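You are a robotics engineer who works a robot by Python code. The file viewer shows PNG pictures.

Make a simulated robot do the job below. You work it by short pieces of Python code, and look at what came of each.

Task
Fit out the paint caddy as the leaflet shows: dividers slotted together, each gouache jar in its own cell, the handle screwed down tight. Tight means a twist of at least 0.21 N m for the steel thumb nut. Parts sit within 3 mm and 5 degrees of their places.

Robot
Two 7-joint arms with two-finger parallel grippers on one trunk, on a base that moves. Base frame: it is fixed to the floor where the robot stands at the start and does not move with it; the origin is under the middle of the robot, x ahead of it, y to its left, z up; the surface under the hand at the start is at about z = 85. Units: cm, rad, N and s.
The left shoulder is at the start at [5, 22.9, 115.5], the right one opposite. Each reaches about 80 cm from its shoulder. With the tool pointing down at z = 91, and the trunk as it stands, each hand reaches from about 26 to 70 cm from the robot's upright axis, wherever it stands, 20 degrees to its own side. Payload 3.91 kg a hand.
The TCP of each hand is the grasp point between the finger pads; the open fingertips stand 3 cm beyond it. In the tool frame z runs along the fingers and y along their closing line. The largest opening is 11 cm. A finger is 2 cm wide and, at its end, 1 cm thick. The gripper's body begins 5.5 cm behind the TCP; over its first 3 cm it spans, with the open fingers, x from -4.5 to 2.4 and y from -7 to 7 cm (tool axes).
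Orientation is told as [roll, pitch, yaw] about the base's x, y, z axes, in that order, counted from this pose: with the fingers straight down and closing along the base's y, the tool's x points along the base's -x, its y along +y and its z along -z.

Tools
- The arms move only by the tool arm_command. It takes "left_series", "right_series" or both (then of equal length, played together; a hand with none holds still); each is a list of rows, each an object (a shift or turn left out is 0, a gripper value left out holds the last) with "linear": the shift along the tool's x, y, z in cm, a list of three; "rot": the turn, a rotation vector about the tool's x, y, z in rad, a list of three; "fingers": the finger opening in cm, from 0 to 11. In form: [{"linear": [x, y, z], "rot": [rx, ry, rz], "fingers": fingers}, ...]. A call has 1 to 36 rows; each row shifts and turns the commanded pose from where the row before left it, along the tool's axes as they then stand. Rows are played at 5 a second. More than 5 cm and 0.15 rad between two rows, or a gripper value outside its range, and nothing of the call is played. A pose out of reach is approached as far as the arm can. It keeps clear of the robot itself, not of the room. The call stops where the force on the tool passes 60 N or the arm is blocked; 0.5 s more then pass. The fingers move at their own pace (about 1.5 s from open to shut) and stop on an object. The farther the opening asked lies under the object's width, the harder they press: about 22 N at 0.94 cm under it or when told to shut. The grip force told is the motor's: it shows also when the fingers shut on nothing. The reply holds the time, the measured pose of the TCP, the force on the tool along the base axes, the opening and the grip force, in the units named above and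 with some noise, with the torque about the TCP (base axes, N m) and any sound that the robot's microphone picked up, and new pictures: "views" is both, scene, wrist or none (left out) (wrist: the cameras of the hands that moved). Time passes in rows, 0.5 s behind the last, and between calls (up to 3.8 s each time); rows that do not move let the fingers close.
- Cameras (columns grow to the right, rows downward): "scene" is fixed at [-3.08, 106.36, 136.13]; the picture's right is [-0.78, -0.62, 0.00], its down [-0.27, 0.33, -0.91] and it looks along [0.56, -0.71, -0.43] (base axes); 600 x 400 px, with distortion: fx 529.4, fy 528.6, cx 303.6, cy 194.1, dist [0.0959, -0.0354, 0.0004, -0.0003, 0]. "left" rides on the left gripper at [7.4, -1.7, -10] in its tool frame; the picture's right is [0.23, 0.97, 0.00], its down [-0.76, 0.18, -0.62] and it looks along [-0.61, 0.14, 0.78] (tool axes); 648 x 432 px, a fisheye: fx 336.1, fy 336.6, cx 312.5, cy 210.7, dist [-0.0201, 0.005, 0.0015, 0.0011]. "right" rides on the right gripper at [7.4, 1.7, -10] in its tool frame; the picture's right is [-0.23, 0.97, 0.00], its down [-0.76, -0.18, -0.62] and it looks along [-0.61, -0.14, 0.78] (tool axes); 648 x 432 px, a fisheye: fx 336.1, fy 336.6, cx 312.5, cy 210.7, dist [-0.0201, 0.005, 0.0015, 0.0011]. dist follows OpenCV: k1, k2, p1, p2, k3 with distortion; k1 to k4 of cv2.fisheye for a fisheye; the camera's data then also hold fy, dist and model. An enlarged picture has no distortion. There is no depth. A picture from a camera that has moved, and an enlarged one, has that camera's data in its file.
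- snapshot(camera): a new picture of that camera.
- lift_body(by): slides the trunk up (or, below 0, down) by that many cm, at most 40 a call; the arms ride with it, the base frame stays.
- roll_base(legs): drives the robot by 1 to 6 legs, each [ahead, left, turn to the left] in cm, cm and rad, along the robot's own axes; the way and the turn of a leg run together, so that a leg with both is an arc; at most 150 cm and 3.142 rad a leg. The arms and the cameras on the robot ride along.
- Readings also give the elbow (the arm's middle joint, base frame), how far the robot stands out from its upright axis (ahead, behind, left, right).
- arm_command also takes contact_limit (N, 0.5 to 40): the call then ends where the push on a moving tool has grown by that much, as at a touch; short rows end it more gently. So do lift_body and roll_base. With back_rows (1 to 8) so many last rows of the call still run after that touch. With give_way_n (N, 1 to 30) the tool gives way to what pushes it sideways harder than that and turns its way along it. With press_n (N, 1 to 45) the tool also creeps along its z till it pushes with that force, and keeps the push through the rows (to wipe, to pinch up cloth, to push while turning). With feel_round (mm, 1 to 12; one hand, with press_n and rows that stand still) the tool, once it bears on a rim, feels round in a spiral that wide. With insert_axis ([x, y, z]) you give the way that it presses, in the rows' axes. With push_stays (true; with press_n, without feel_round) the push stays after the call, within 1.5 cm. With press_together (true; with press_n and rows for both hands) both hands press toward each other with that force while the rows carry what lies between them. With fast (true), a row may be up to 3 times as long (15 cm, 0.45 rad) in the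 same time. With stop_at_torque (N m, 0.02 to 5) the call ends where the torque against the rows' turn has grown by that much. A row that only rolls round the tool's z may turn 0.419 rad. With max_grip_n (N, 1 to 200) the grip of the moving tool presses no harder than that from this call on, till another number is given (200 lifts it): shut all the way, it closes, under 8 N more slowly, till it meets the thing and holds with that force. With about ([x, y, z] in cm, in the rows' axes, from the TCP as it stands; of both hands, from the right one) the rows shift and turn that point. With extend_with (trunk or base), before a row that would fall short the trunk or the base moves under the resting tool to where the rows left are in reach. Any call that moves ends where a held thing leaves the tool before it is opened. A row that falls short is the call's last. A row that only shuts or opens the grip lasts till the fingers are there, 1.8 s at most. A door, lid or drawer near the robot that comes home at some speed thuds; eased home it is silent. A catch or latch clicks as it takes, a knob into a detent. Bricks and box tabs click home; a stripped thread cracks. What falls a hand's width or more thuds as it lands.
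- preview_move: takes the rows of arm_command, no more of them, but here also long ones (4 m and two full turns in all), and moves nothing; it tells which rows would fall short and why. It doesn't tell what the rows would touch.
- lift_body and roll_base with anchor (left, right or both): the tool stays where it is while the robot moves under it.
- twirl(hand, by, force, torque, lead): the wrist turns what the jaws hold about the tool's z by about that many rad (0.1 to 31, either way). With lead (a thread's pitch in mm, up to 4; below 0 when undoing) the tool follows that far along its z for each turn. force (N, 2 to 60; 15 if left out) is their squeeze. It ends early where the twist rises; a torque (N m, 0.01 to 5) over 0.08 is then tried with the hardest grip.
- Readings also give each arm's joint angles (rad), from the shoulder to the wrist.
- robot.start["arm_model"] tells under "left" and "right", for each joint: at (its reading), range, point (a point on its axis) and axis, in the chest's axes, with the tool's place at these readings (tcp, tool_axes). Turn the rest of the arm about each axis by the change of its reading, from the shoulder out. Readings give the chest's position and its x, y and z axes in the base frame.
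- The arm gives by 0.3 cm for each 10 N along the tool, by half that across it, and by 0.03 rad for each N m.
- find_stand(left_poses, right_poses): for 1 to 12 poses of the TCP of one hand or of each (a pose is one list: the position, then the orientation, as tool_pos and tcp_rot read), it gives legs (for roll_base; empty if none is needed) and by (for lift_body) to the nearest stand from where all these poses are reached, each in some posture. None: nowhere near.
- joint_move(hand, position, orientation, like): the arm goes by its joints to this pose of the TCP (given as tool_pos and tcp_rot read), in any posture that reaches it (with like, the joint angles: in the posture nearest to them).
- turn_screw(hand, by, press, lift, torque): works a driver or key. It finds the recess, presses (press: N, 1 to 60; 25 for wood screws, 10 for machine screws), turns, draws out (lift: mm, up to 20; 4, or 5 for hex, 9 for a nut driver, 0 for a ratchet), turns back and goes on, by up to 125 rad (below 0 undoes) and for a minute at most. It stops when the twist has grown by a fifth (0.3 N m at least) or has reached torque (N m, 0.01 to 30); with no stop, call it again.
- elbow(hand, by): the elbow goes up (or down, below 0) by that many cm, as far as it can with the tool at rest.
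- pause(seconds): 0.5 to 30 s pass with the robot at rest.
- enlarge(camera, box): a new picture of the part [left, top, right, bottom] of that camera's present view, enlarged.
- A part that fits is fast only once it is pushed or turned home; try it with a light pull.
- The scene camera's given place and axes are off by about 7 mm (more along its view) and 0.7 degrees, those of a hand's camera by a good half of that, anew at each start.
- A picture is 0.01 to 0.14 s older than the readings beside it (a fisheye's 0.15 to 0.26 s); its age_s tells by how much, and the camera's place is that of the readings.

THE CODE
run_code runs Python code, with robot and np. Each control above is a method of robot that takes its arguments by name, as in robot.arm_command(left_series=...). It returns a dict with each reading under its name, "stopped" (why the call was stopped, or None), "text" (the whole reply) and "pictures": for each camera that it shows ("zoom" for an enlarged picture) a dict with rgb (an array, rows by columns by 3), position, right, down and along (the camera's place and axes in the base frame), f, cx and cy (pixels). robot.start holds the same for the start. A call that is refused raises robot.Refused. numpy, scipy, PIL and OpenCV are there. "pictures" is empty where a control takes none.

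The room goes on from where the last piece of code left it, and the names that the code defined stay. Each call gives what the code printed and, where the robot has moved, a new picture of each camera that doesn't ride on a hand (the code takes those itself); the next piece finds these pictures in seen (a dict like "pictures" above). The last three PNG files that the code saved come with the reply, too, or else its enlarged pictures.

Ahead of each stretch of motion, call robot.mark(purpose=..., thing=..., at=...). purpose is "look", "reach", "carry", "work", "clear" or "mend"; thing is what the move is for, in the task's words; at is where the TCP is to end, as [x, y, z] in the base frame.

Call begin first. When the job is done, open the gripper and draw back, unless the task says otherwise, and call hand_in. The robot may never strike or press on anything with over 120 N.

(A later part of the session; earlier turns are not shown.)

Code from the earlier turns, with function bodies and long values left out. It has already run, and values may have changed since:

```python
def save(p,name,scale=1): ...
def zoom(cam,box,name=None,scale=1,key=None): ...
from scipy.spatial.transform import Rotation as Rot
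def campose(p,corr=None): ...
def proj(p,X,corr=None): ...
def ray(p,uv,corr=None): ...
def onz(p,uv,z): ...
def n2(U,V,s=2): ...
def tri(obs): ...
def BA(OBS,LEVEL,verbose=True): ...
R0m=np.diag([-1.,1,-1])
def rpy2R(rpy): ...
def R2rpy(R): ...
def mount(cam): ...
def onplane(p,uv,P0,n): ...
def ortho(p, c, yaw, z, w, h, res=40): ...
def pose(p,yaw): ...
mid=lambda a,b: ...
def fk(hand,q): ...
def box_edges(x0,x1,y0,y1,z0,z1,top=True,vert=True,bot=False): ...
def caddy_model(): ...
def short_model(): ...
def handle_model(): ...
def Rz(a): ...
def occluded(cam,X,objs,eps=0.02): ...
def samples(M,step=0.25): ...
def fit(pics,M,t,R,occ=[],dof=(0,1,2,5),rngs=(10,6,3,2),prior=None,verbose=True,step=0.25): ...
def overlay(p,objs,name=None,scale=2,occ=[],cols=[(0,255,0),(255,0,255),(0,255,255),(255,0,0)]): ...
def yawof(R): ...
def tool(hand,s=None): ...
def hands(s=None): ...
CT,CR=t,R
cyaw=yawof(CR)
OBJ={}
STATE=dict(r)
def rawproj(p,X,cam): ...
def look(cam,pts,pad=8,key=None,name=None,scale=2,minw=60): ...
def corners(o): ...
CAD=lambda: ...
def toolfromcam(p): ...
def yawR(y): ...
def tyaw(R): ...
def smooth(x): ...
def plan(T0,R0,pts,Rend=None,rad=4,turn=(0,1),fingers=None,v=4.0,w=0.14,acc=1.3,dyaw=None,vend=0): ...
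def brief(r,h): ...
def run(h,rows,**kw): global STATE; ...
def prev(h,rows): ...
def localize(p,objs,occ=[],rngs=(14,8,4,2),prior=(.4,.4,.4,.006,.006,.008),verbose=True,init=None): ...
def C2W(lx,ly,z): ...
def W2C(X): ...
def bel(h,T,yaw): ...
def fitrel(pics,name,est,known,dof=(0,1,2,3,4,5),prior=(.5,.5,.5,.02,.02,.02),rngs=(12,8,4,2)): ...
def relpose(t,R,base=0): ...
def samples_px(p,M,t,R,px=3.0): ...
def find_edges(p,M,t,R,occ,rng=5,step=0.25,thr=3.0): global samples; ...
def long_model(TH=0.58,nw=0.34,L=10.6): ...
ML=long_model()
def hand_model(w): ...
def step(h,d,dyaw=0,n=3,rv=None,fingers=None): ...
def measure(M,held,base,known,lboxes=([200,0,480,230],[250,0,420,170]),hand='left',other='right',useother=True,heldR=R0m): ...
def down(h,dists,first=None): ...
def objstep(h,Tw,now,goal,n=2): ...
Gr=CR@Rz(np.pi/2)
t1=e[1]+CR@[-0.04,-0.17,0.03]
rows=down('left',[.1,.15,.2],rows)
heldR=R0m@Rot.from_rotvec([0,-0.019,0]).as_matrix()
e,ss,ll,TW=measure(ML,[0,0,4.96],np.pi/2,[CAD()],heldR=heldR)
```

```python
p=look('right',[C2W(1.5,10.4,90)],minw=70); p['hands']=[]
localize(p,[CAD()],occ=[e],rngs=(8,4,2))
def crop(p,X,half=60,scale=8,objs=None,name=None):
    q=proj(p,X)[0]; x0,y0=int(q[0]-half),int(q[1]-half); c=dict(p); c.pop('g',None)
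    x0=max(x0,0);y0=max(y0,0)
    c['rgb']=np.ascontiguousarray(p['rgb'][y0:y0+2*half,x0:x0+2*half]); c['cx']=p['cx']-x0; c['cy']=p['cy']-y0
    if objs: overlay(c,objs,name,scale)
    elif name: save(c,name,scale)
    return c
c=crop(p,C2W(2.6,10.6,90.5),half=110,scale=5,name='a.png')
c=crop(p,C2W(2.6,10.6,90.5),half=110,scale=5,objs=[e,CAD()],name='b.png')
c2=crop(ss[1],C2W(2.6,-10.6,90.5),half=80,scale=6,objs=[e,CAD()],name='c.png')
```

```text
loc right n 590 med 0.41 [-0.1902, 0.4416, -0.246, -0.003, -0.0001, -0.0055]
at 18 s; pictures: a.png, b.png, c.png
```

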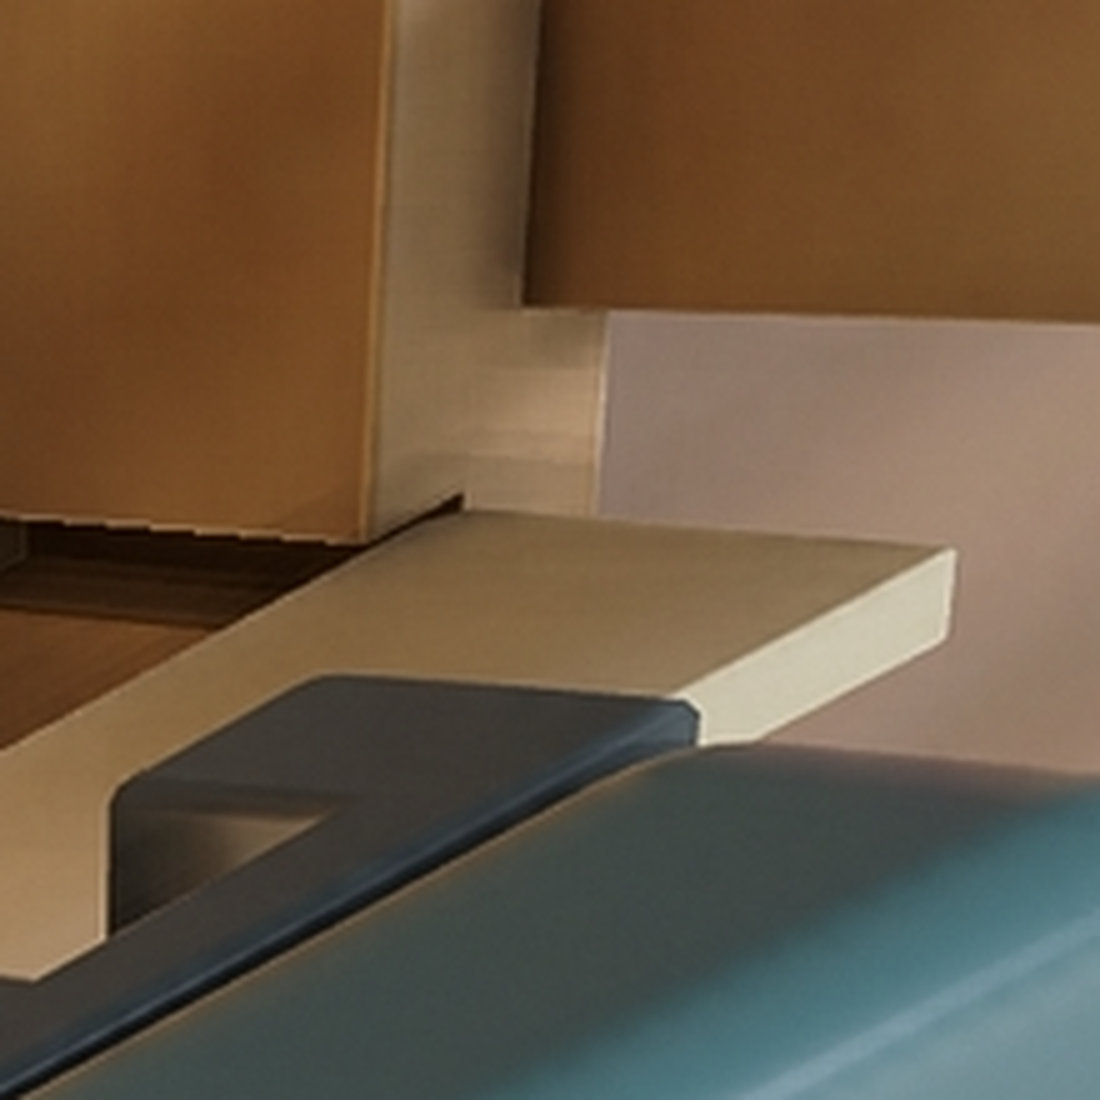

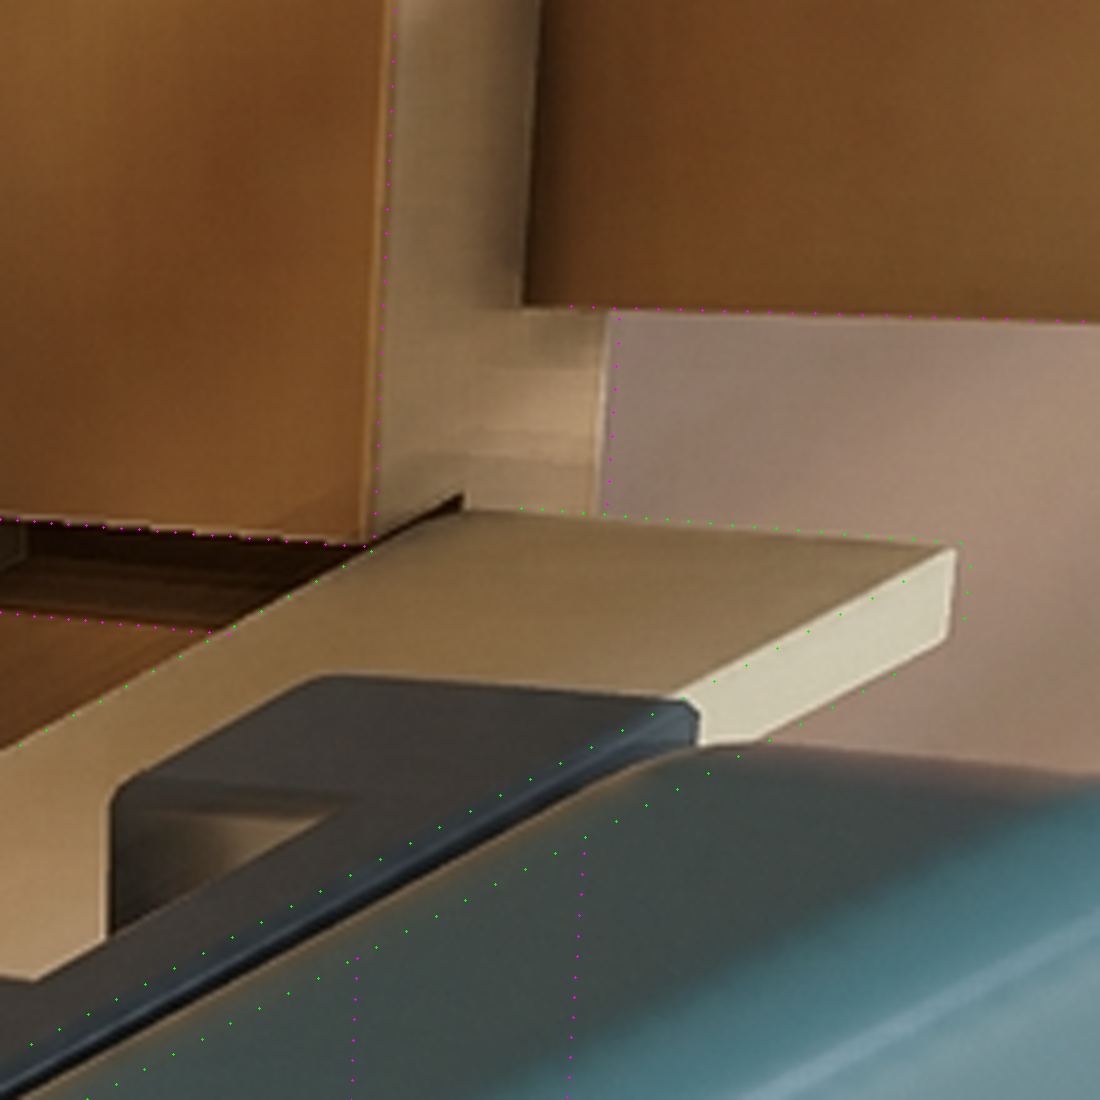

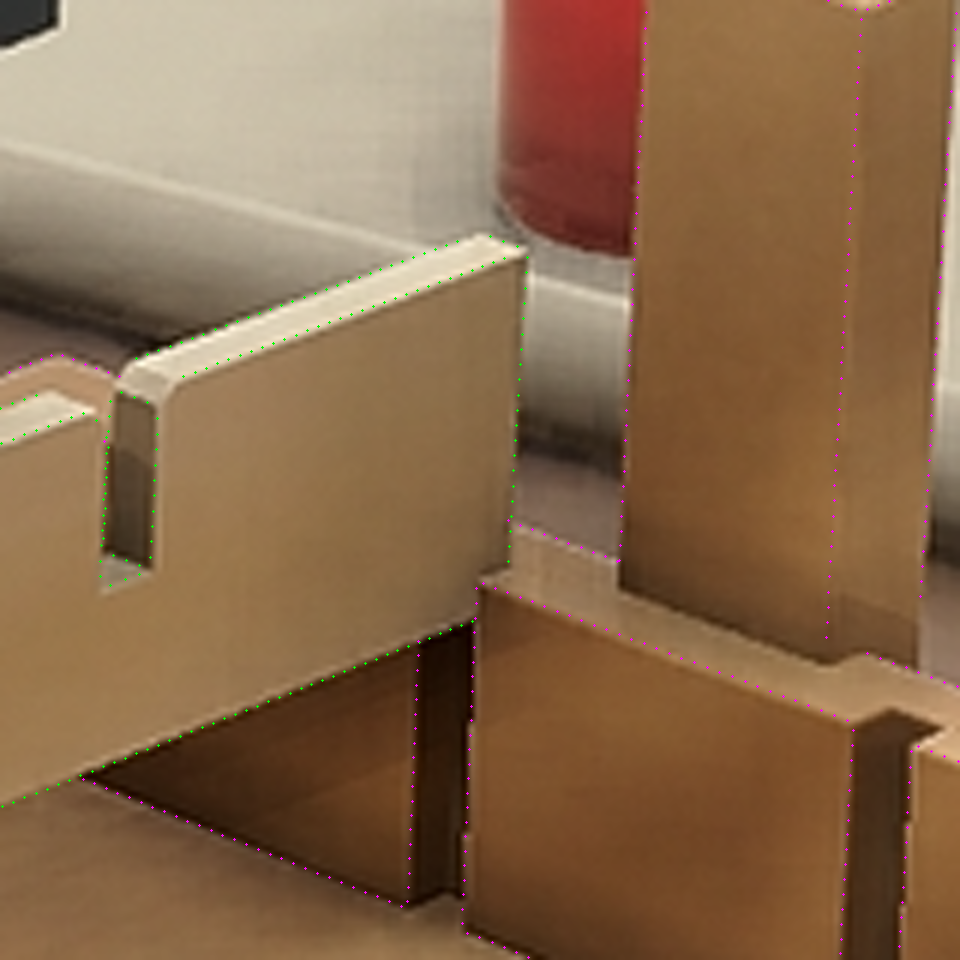

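```python
d0=CR@[-0.08,-0.02,0.04]
rows=step('left',d0,0.001,n=2)
rows+=objstep('left',TW[0]+d0,(e[1]+d0,Rz(0.001)@e[2]),(C2W(2.54,-0.03,89.5),Gr@Rot.from_rotvec([-0.003,-0.003,0.003]).as_matrix()),n=3)
rows=down('left',[.1,.15,.2],rows)
r=run('left',rows,contact_limit=3)
heldR=R0m@Rot.from_rotvec([0,-0.04,0]).as_matrix()
e,ss,ll,TW=measure(ML,[-0.08,0,4.96],np.pi/2,[CAD()],heldR=heldR)
look('right',[C2W(2.6,10.4,90)],minw=60,name='a.png',scale=1.5); look('scene',[C2W(2.6,-10.4,90)],minw=60,name='b.png',scale=1.5);
```

```text
t 20.0 left pos [55.54, 23.04, 94.08] rot [-0.002, 0.034, 1.415] F [-0.2, -1.3, -0.1] M [0.0, 0.0, 0.02] w 0.53 g 22.3 stop None
   > left joints allow a turn about the tool's z of: [5.585, -0.524]
  loc left n 782 med 0.13 [0.1354, 0.107, 0.1248, 0.0012, -0.0016, 0.0003]
  fit n [345, 391] med 0.18
  hand only [ 2.603 -0.025  4.343] [-0.0032, -0.0084, 0.0029]
  loc scene n 846 med 0.33 [0.1102, -0.1664, 0.0529, 0.0012, 0.0006, -0.0002]
  fit n [241, 257, 341, 393] med 0.44
REL [2.572 0.012 4.144] [-0.0032, -0.0089, 0.003]
tool [55.369 22.946 94.304] [-0.003  0.032  1.419] held [-0.128  0.044  5.157]
at 20 s; pictures: scene, a.png, b.png
```

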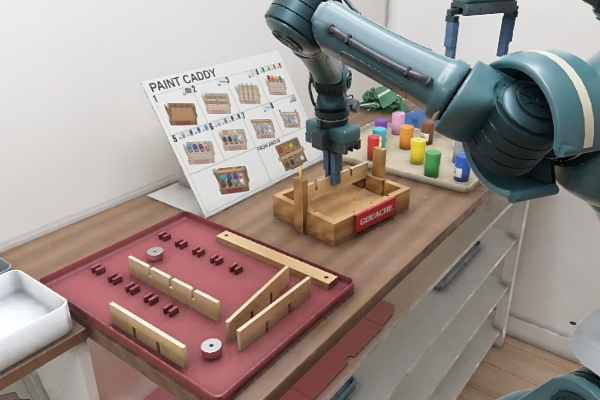

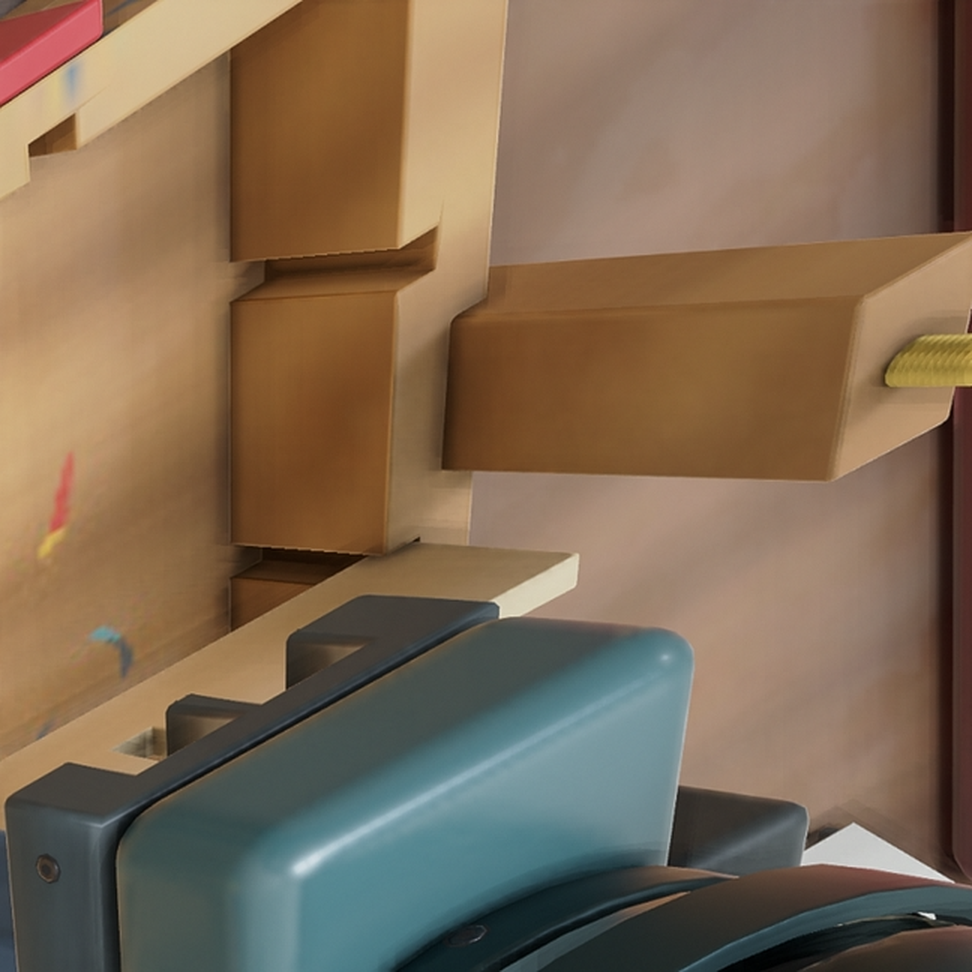

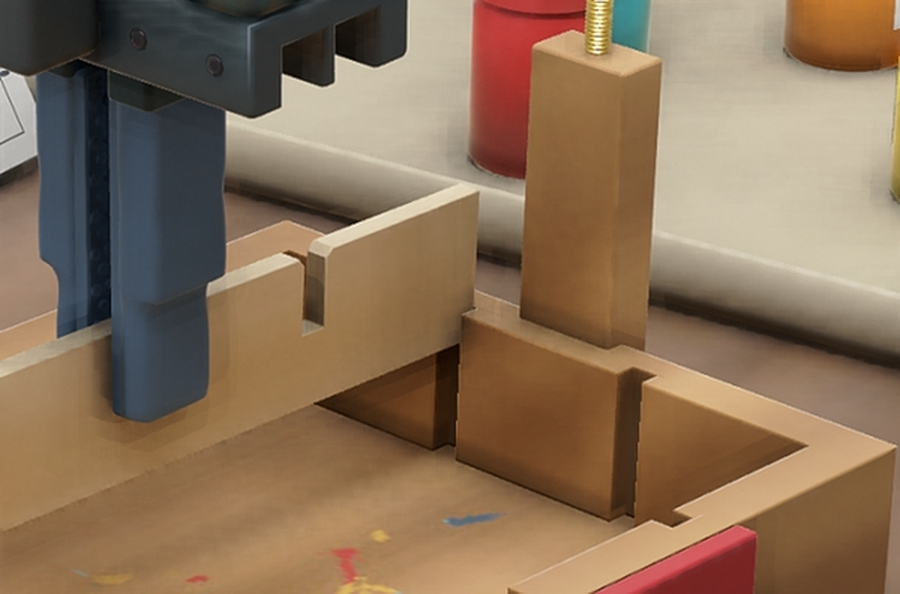

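```python
robot.mark(purpose='work',thing='long divider',at=C2W(2.6,0,91.3).tolist())
rows=step('left',[0,0,-0.5],n=2,rv=Gr@[0,0.006,0])
rows=down('left',[.45]*4+[.3,.2,.15,.1,.1,.1,.1,.1],rows)
r=run('left',rows,contact_limit=7)
e,ss,ll,TW=measure(ML,[-0.1,0,5.05],np.pi/2,[CAD()],heldR=heldR)
save(ss[0],'a.png',2)
```

```text
t 23.1 left pos [55.39, 22.92, 91.15] rot [-0.003, 0.041, 1.414] F [-0.5, -0.2, 0.4] M [-0.01, -0.03, 0.04] w 0.53 g 22.3 stop stopped in row 13 (left hand): the force on the tool changed by as much as was asked; the commanded pose now lies on the row's line, as far along as the tool got
   > left joints allow a turn about the tool's z of: [5.585, -0.524]
   > stopped in row 13 (left hand): the force on the tool changed by as much as was asked; the commanded pose now lies on the row's line, as far along as the tool got
  loc left n 606 med 0.12 [0.1739, 0.0546, -0.0641, -0.0002, -0.0006, 0.001]
  fit n [301, 367] med 0.36
  hand only [ 2.565 -0.036  1.1  ] [-0.0022, 0.0013, 0.0023]
  loc scene n 862 med 0.33 [0.075, -0.1561, 0.0679, 0.0013, 0.0005, 0.0001]
  fit n [166, 176, 302, 367] med 0.24
REL [ 2.578 -0.037  1.176] [-0.0022, -0.0011, 0.0017]
tool [55.354 22.97  91.151] [-0.002  0.041  1.418] held [-0.1    0.015  4.974]
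at 23 s; pictures: scene, a.png
```

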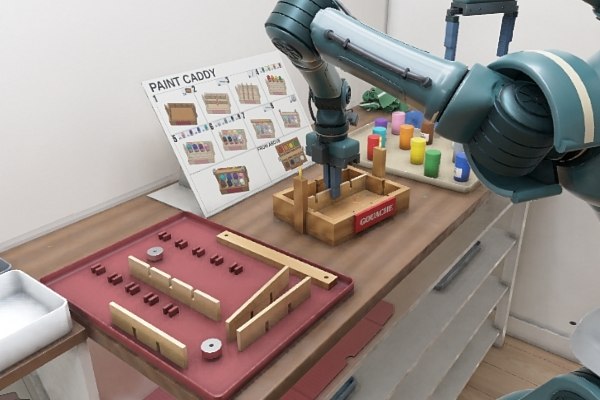

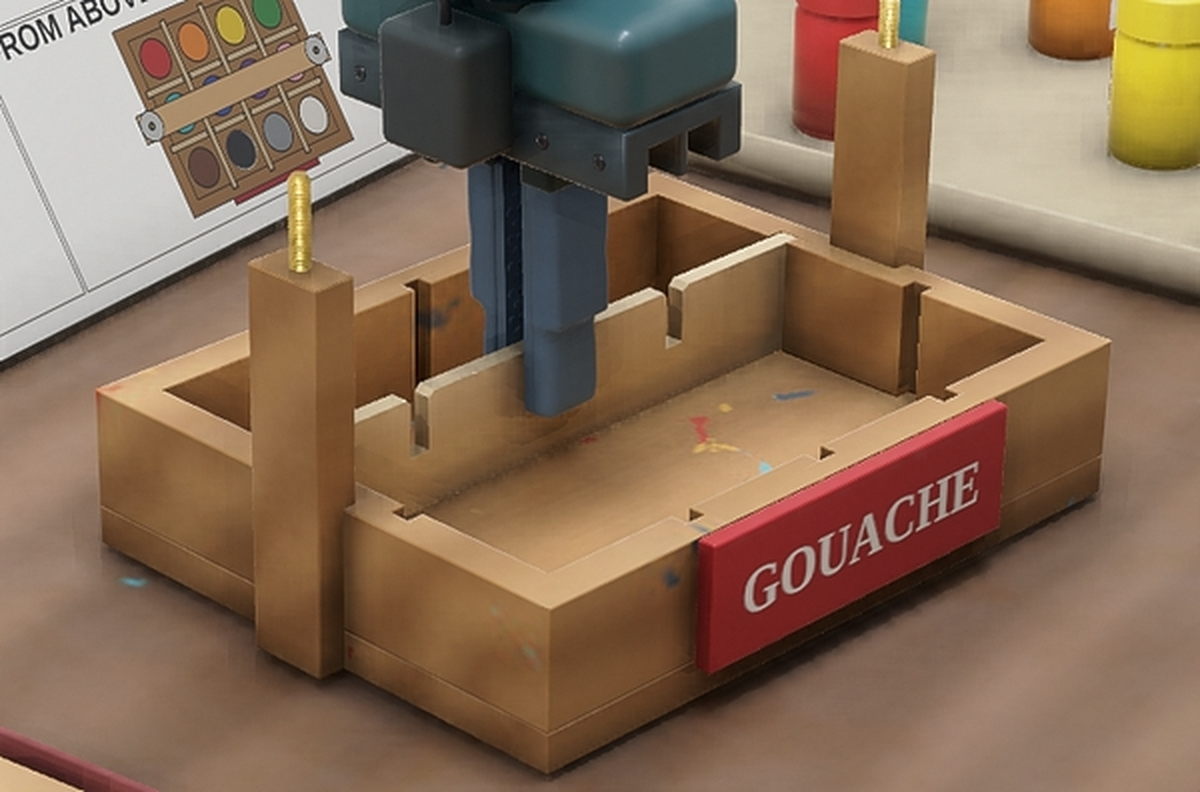

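```python
PLACED={'A':(ML,C2W(2.59,-0.02,86.2),Gr)}; del OBJ['A']
robot.mark(purpose='clear',thing='long divider',at=(TW[0]+[0,0,3]).tolist())
r=run('left',[{'fingers':3.0}])
T,R=TW[0],bel('left',TW[0],tyaw(TW[1]))[1]
g=np.r_[OBJ['B'][1][:2],90.15]
rows=plan(T,R,[np.r_[T[:2],104.5],np.r_[g[:2],101],g],yawR(yawof(OBJ['B'][2])),rad=[5,6],turn=(.14,.8))
prev('left',rows)
robot.mark(purpose='reach',thing='long divider',at=g.tolist())
r=run('left',rows)
def pregrasp(name,others,box=[130,20,520,300],hand='left'):
    a=zoom(hand,box); a['hands']=hands()
    localize(a,[OBJ[name]],occ=others,rngs=(20,12,6,3,2),prior=(.4,.4,.15,.002,.002,.008))
    overlay(a,[OBJ[name]]+others,'a.png',1.5)
    Tw,Rw=toolfromcam(a); print('tool in world',Tw,R2rpy(Rw)); print(name,'in tool',Rw.T@(OBJ[name][1]-Tw),'yaw diff',yawof(OBJ[name][2])-tyaw(Rw)); return Tw,Rw
OBJ['B']=(ML,)+OBJ['B'][1:]
TW=pregrasp('B',[OBJ[k] for k in 'EH'])
```

```text
t 23.8 left pos [55.39, 22.92, 91.15] rot [-0.003, 0.041, 1.414] F [-0.12, -0.09, 0.27] M [0.01, -0.02, -0.04] w 3.04 g 0.1 stop None
   > left joints allow a turn about the tool's z of: [5.585, -0.524]
20 rows; every row is in reach
t 28.2 left pos [57.66, 64.08, 90.07] rot [0.001, 0.008, 0.002] F [0.7, 0.1, -0.4] M [0.01, -0.06, -0.03] w 3.04 g 0.1 stop None
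   > left joints allow a turn about the tool's z of: [3.142, -2.967]
  loc left n 446 med 0.17 [-0.0142, 0.192, 0.1605, -0.0012, -0.0134, -0.0041]
tool in world [57.374 64.483 90.331] [-0.001 -0.006  0.004]
B in tool [-0.029 -0.326  5.156] yaw diff 0.003652951644548822
at 28 s; pictures: scene, a.png
```

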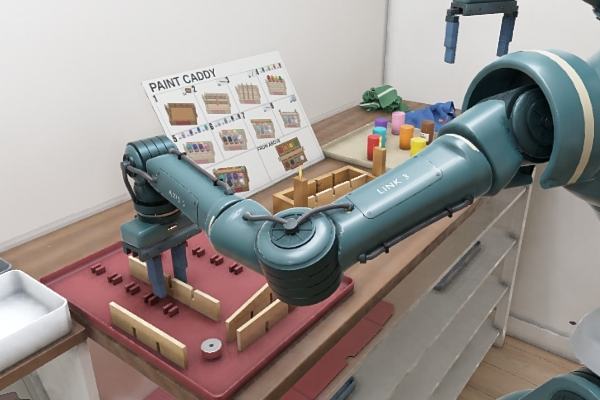

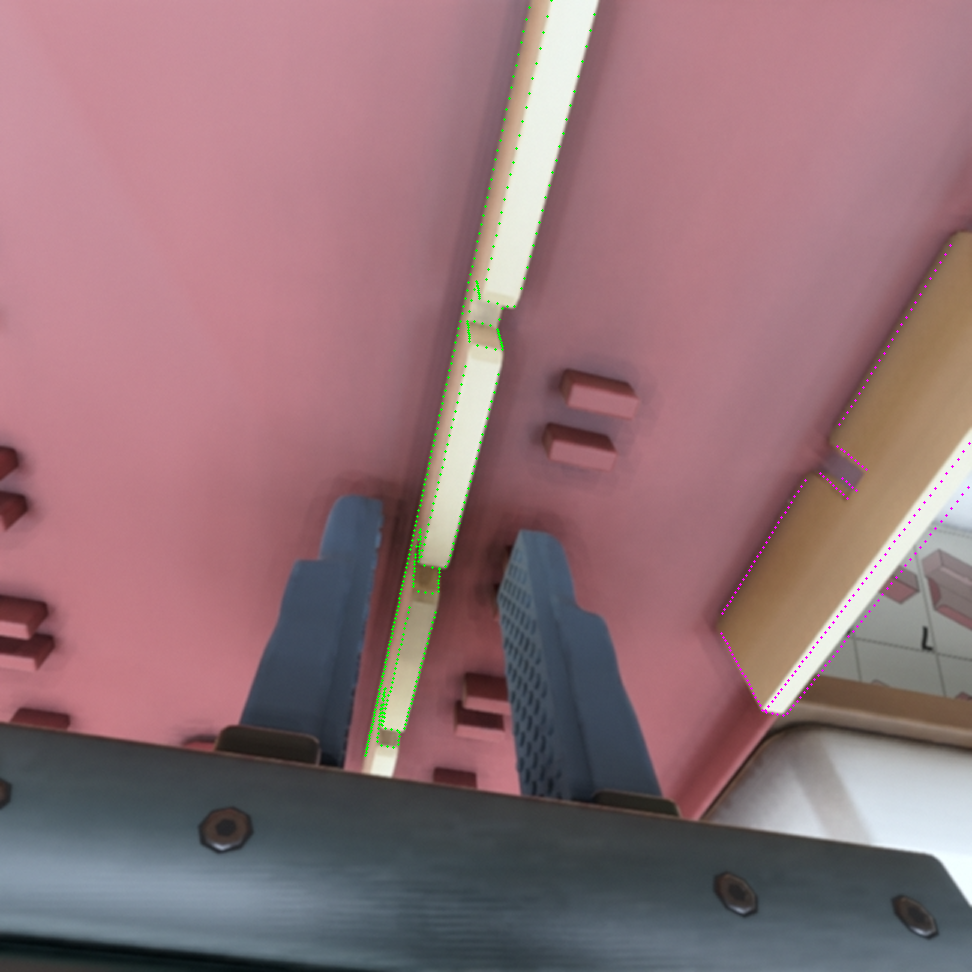

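```python
print(STATE['left_elbow'],STATE['left_joint angles'])
rows=step('left',[0.03,-0.3,-0.1],0.003,n=2,fingers=1.6)+[{'fingers':0.0}]
r=run('left',rows)
T,R=bel('left',np.r_[OBJ['B'][1][:2],90.22],0.007)
goal=C2W(-2.6,0,95.55); gy=cyaw-np.pi/2
rows=plan(T,R,[T+[0,0,17],np.r_[goal[:2],107.5],goal],yawR(gy),rad=[7,6],turn=(.12,.78))
prev('left',rows)
robot.mark(purpose='carry',thing='long divider',at=goal.tolist())
r=run('left',rows); print(r['left_joint angles'],r['left_elbow'],goal,gy)
known=lambda:[CAD()]+list(PLACED.values())
e,ss,ll,TW=measure(ML,[0,0,5.05],-np.pi/2,known())
overlay(ss[0],[e]+known(),'a.png'); overlay(ll[0],[e]+known(),'b.png',1.5)
look('right',corners(e),name='c.png',scale=1.5);
```

```text
[28.06, 68.01, 105.83] [-0.45, 1.208, 0.651, 1.45, 1.223, -1.702, 0.195]
t 29.5 left pos [57.65, 63.86, 89.98] rot [-0.002, 0.004, 0.004] F [0.2, 0.7, 0.8] M [-0.04, -0.03, 0.01] w 0.54 g 21.9 stop None
   > left joints allow a turn about the tool's z of: [3.142, -2.967]
22 rows; every row is in reach
t 34.4 left pos [50.32, 23.45, 95.25] rot [-0.002, 0.0, -1.732] F [-0.5, -1.0, -0.3] M [0.01, 0.01, 0.02] w 0.54 g 22.4 stop None
   > left joints allow a turn about the tool's z of: [2.618, -3.491]
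[-0.983, 2.332, 0.759, 1.892, 1.864, -1.126, -0.351] [43.21, 49.8, 126.8] [50.226 23.711 95.55 ] -1.7275365662346007
  loc left n 1173 med 0.28 [0.0324, 0.1166, -0.2205, -0.0012, 0.0034, -0.001]
  fit n [337, 379] med 0.92
  hand only [-2.376  0.054  5.221] [-0.0054, -0.0006, 0.004]
  loc scene n 863 med 0.31 [-0.0158, -0.1247, 0.0431, 0.0013, -0.0003, 0.0003]
  fit n [320, 344, 339, 374] med 0.47
REL [-2.417  0.079  5.466] [-0.0054, -0.0044, 0.0014]
tool [50.44  23.81  95.273] [-0.005 -0.001 -1.726] held [-0.05   0.012  4.805]
at 34 s; pictures: scene, a.png, b.png, c.png
```

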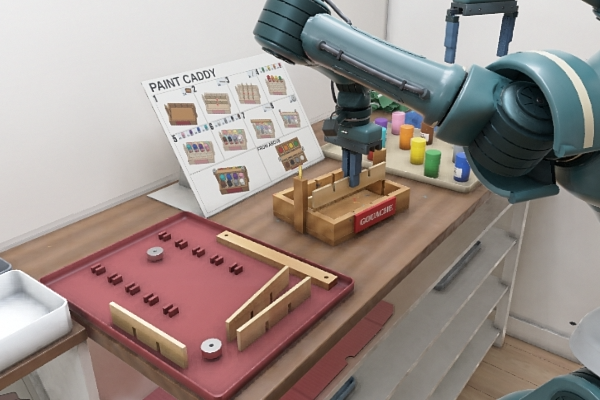

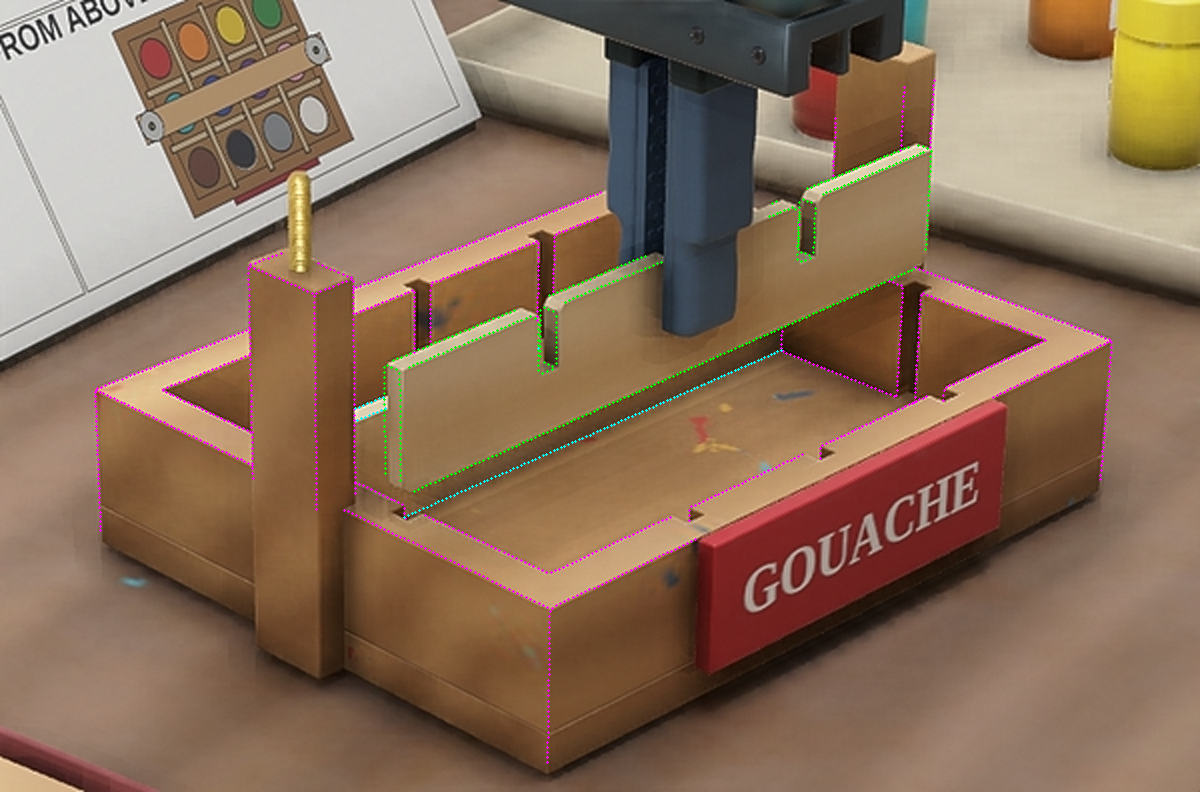

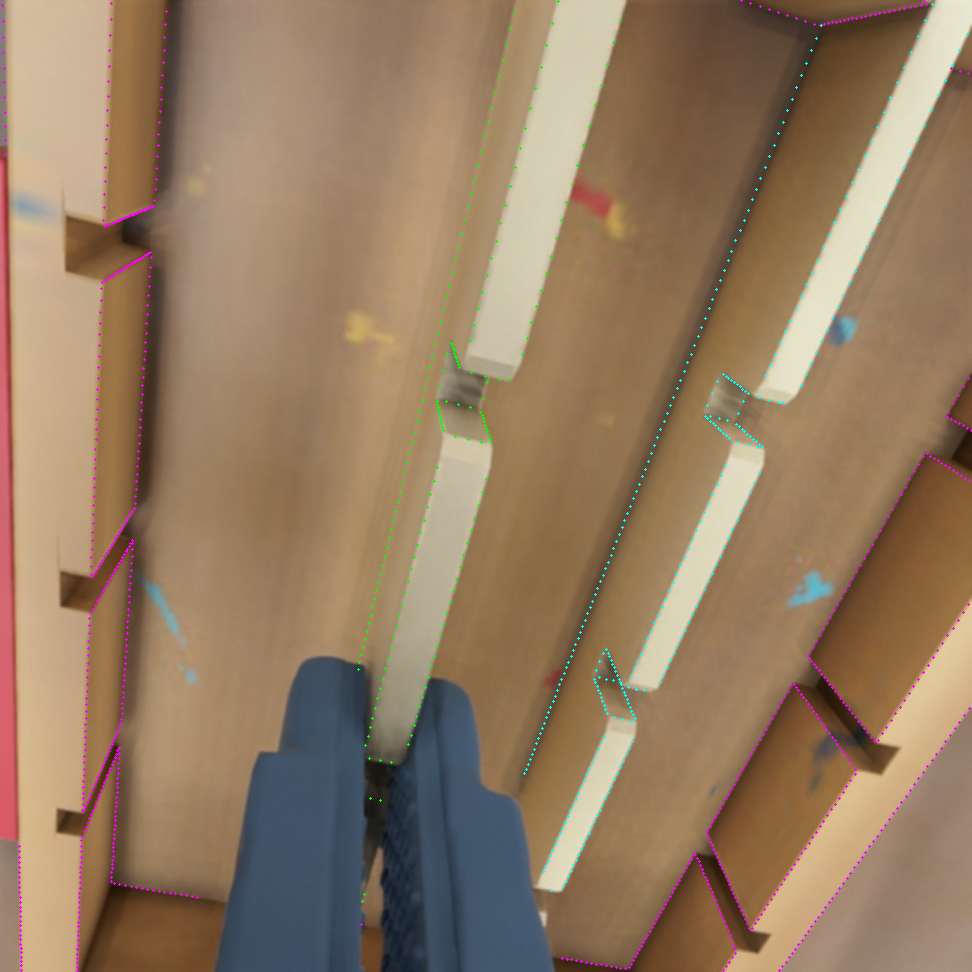

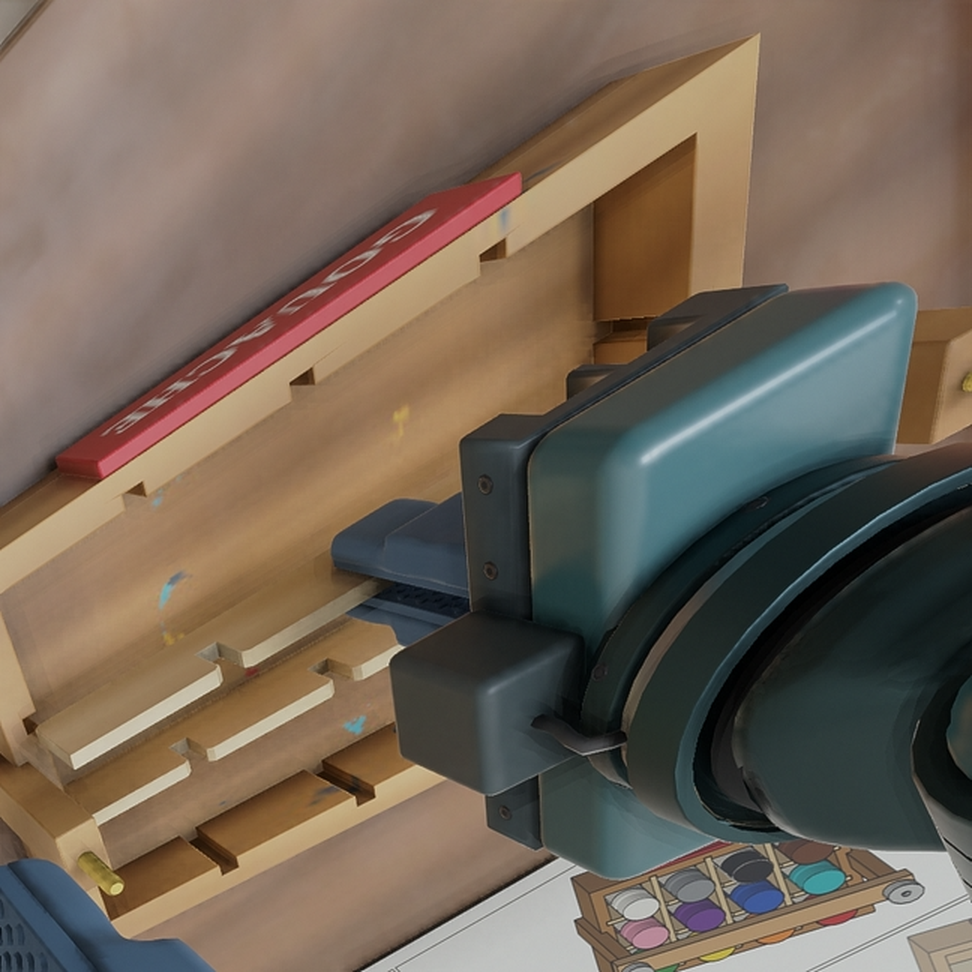

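```python
def measure(M,held,base,known,lboxes=([200,0,480,230],[250,0,420,170]),hand='left',other='right',heldR=R0m):
    T,R=tool(hand); est=(M,T+R@held,R@heldR)
    ll=[]
    for b in lboxes:
        p=zoom(hand,b); p['hands']=hands(); ll.append(p)
    x=localize(ll[0],known,occ=[est],rngs=(14,8,4,2))
    for p in ll[1:]: p['dpose']=x.copy()
    Tw,Rw=toolfromcam(ll[0]); t,R=Tw+Rw@held,Rw@heldR
    t,R=fit(ll,M,t,R,occ=known,dof=(0,1,5),prior=(.5,.5,.5,.002,.01,.004),rngs=(14,8,4,2),verbose=False); a,b=relpose(t,R,base); print('  hand only',a,np.round(b,4).tolist())
    est=(M,t,R)
    ss=[look('scene',np.vstack([corners(est),corners(CAD())]),pad=4),look('scene',corners(est),minw=100,pad=3)]
    x=localize(ss[0],known,occ=[est],rngs=(5,3,2)); ss[1]['dpose']=x.copy()
    t,R=fit(ss+ll,M,t,R,occ=known,dof=(0,1,2,4,5),prior=(.5,.5,.5,.002,.01,.01),rngs=(4,3,2,2)); a,b=relpose(t,R,base); print('REL',a,np.round(b,4).tolist())
    if other:
        rr=look(other,corners((M,t,R)),pad=12); localize(rr,known,occ=[(M,t,R)],rngs=(8,4,2)); ss.append(rr)
        t1,R1=fit(ss+ll,M,t,R,occ=known,dof=(0,1,2,4,5),prior=(.5,.5,.5,.002,.01,.01),rngs=(3,2,2)); a,b=relpose(t1,R1,base); print('  with other',a,np.round(b,4).tolist())
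    print('tool',Tw,R2rpy(Rw),'held',Rw.T@(t-Tw))
    return (M,t,R),ss,ll,(Tw,Rw)
Gr2=CR@Rz(-np.pi/2)
r=run('left',objstep('left',TW[0],e[1:],(C2W(-2.58,0.0,90.02),Gr2@Rot.from_rotvec([-.004,-.002,0]).as_matrix()),n=3))
e,ss,ll,TW=measure(ML,[-0.05,0,4.85],-np.pi/2,known())
crop(ss[1],C2W(-2.6,10.4,90),half=70,scale=6,name='a.png'); crop(ss[2],C2W(-2.6,-10.4,90.5),half=70,scale=6,name='b.png'); crop(ss[1],C2W(-2.6,-10.4,90),half=70,scale=6,name='c.png');
```

```text
t 35.2 left pos [50.37, 23.46, 94.78] rot [0.0, 0.0, -1.732] F [0.0, 0.5, 0.4] M [-0.04, -0.01, 0.0] w 0.54 g 21.9 stop None
   > left joints allow a turn about the tool's z of: [2.618, -3.491]
  loc left n 1103 med 0.27 [-0.0804, 0.1143, 0.0192, -0.0011, 0.0043, 0.0006]
  hand only [-2.494 -0.087  5.126] [-0.0049, -0.0011, 0.0045]
  loc scene n 854 med 0.3 [-0.0186, -0.109, 0.072, 0.0014, -0.0002, 0.0003]
  fit n [325, 346, 329, 386] med 0.38
REL [-2.494 -0.11   5.074] [-0.0049, -0.0031, 0.0034]
  loc right n 674 med 0.2 [-0.0688, 0.1453, 0.0249, -0.0031, 0.001, 0.0002]
  fit n [325, 345, 159, 330, 388] med 0.46
  with other [-2.487 -0.109  5.074] [-0.0049, -0.003, 0.0045]
tool [50.319 23.653 94.977] [-0.005 -0.001 -1.725] held [-0.062  0.029  4.901]
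at 35 s; pictures: scene, a.png, b.png, c.png
```

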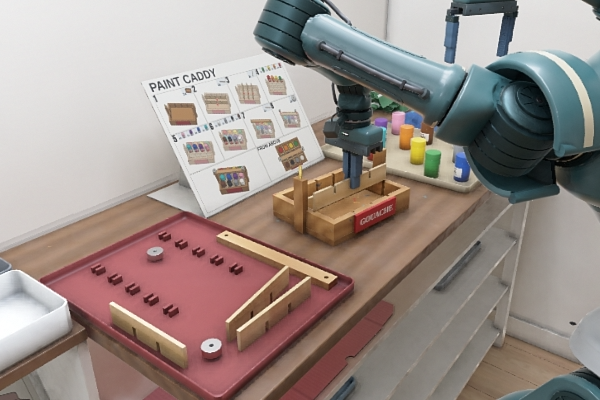

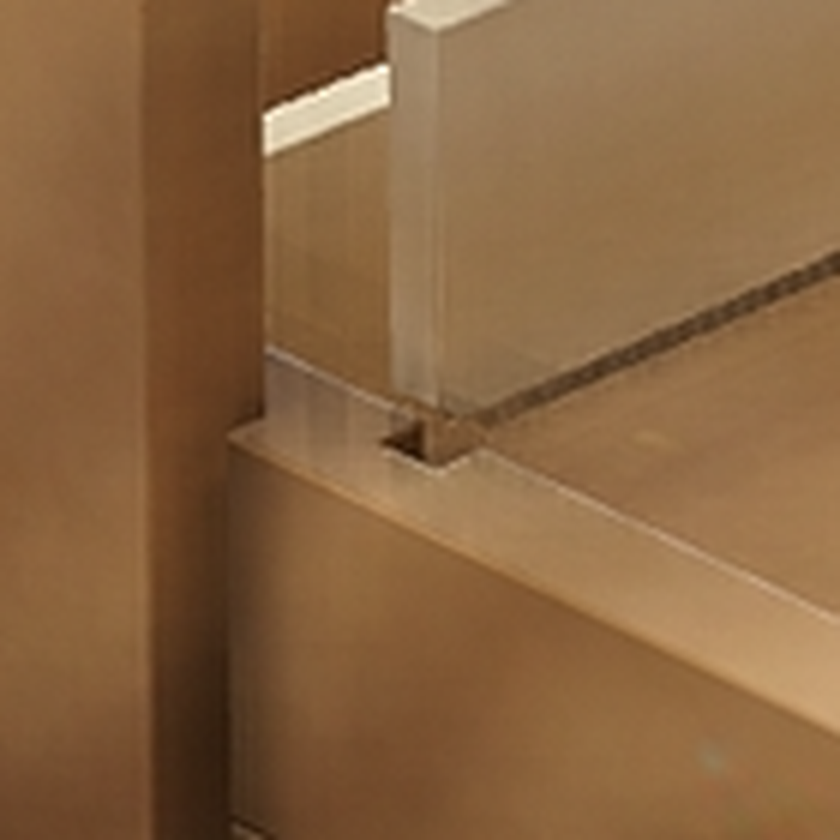

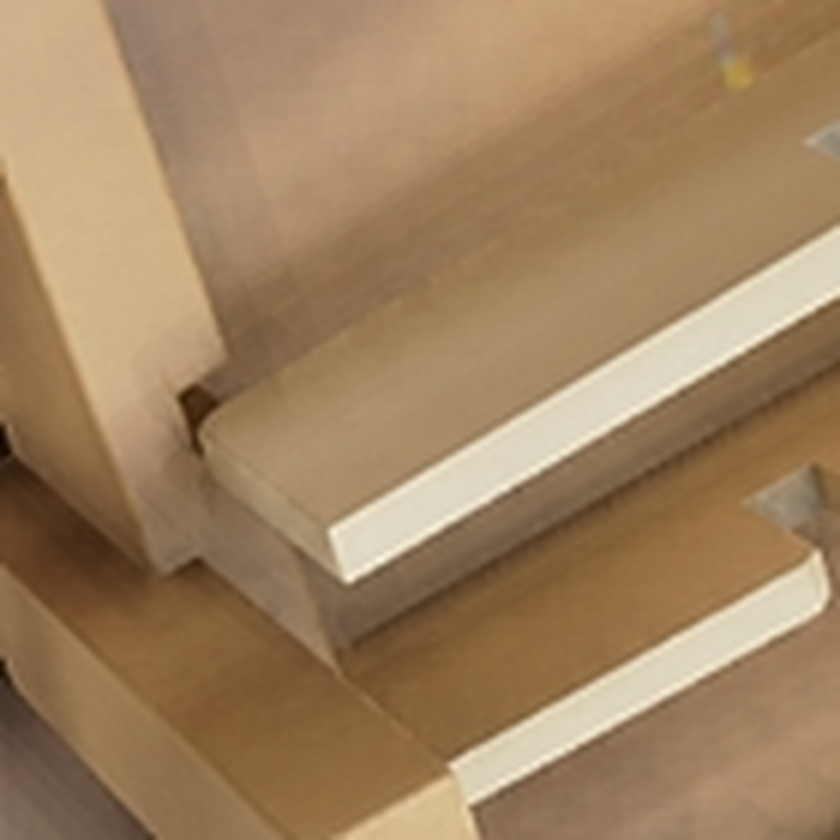

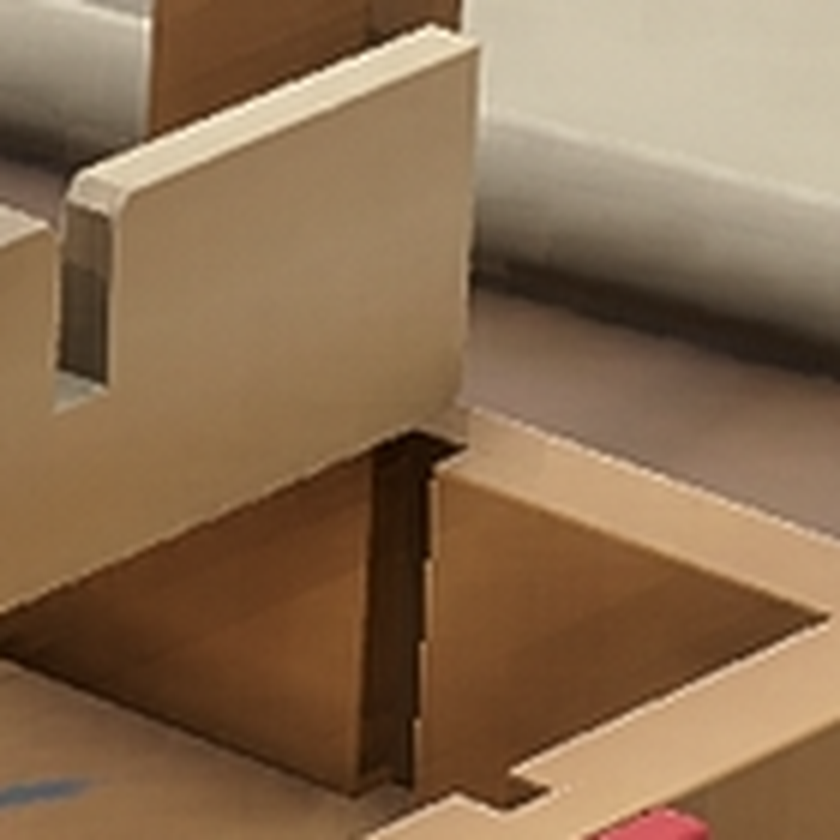

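```python
rows=objstep('left',TW[0],e[1:],(C2W(-2.605,0.0,89.97),Gr2@Rot.from_rotvec([-.0049,-.003,0]).as_matrix()),n=2)
r=run('left',down('left',[.08]*6+[.12,.15],rows),contact_limit=2.5)
e,ss,ll,TW=measure(ML,[-0.05,0,4.87],-np.pi/2,known())
crop(ss[1],C2W(-2.6,10.4,90),half=70,scale=5,name='a.png'); crop(ss[2],C2W(-2.6,-10.4,90.5),half=70,scale=5,name='b.png'); crop(ss[1],C2W(-2.6,-10.4,90),half=70,scale=5,name='c.png');
```

```text
t 37.7 left pos [50.35, 23.47, 94.17] rot [0.002, -0.001, -1.737] F [-0.6, -0.7, -0.6] M [0.02, -0.02, 0.02] w 0.54 g 22.4 stop None
   > left joints allow a turn about the tool's z of: [2.618, -3.491]
  loc left n 1109 med 0.29 [-0.0123, 0.0981, -0.0786, -0.0005, 0.0034, -0.0018]
  hand only [-2.529 -0.153  4.235] [-0.0007, -0.001, -0.0043]
  loc scene n 849 med 0.31 [-0.0367, -0.1109, 0.0591, 0.0013, -0.0004, 0.0004]
  fit n [305, 327, 355, 402] med 0.39
REL [-2.544  0.003  4.331] [-0.0006, 0.0296, -0.0013]
  loc right n 675 med 0.19 [-0.1015, 0.1374, -0.0029, -0.0027, 0.0004, 0.0]
  fit n [305, 324, 184, 355, 402] med 0.37
  with other [-2.543  0.002  4.33 ] [-0.0006, 0.0295, -0.0011]
tool [50.272 23.686 94.106] [-0.001 -0.001 -1.733] held [0.025 0.009 4.773]
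at 38 s; pictures: scene, a.png, b.png, c.png
```

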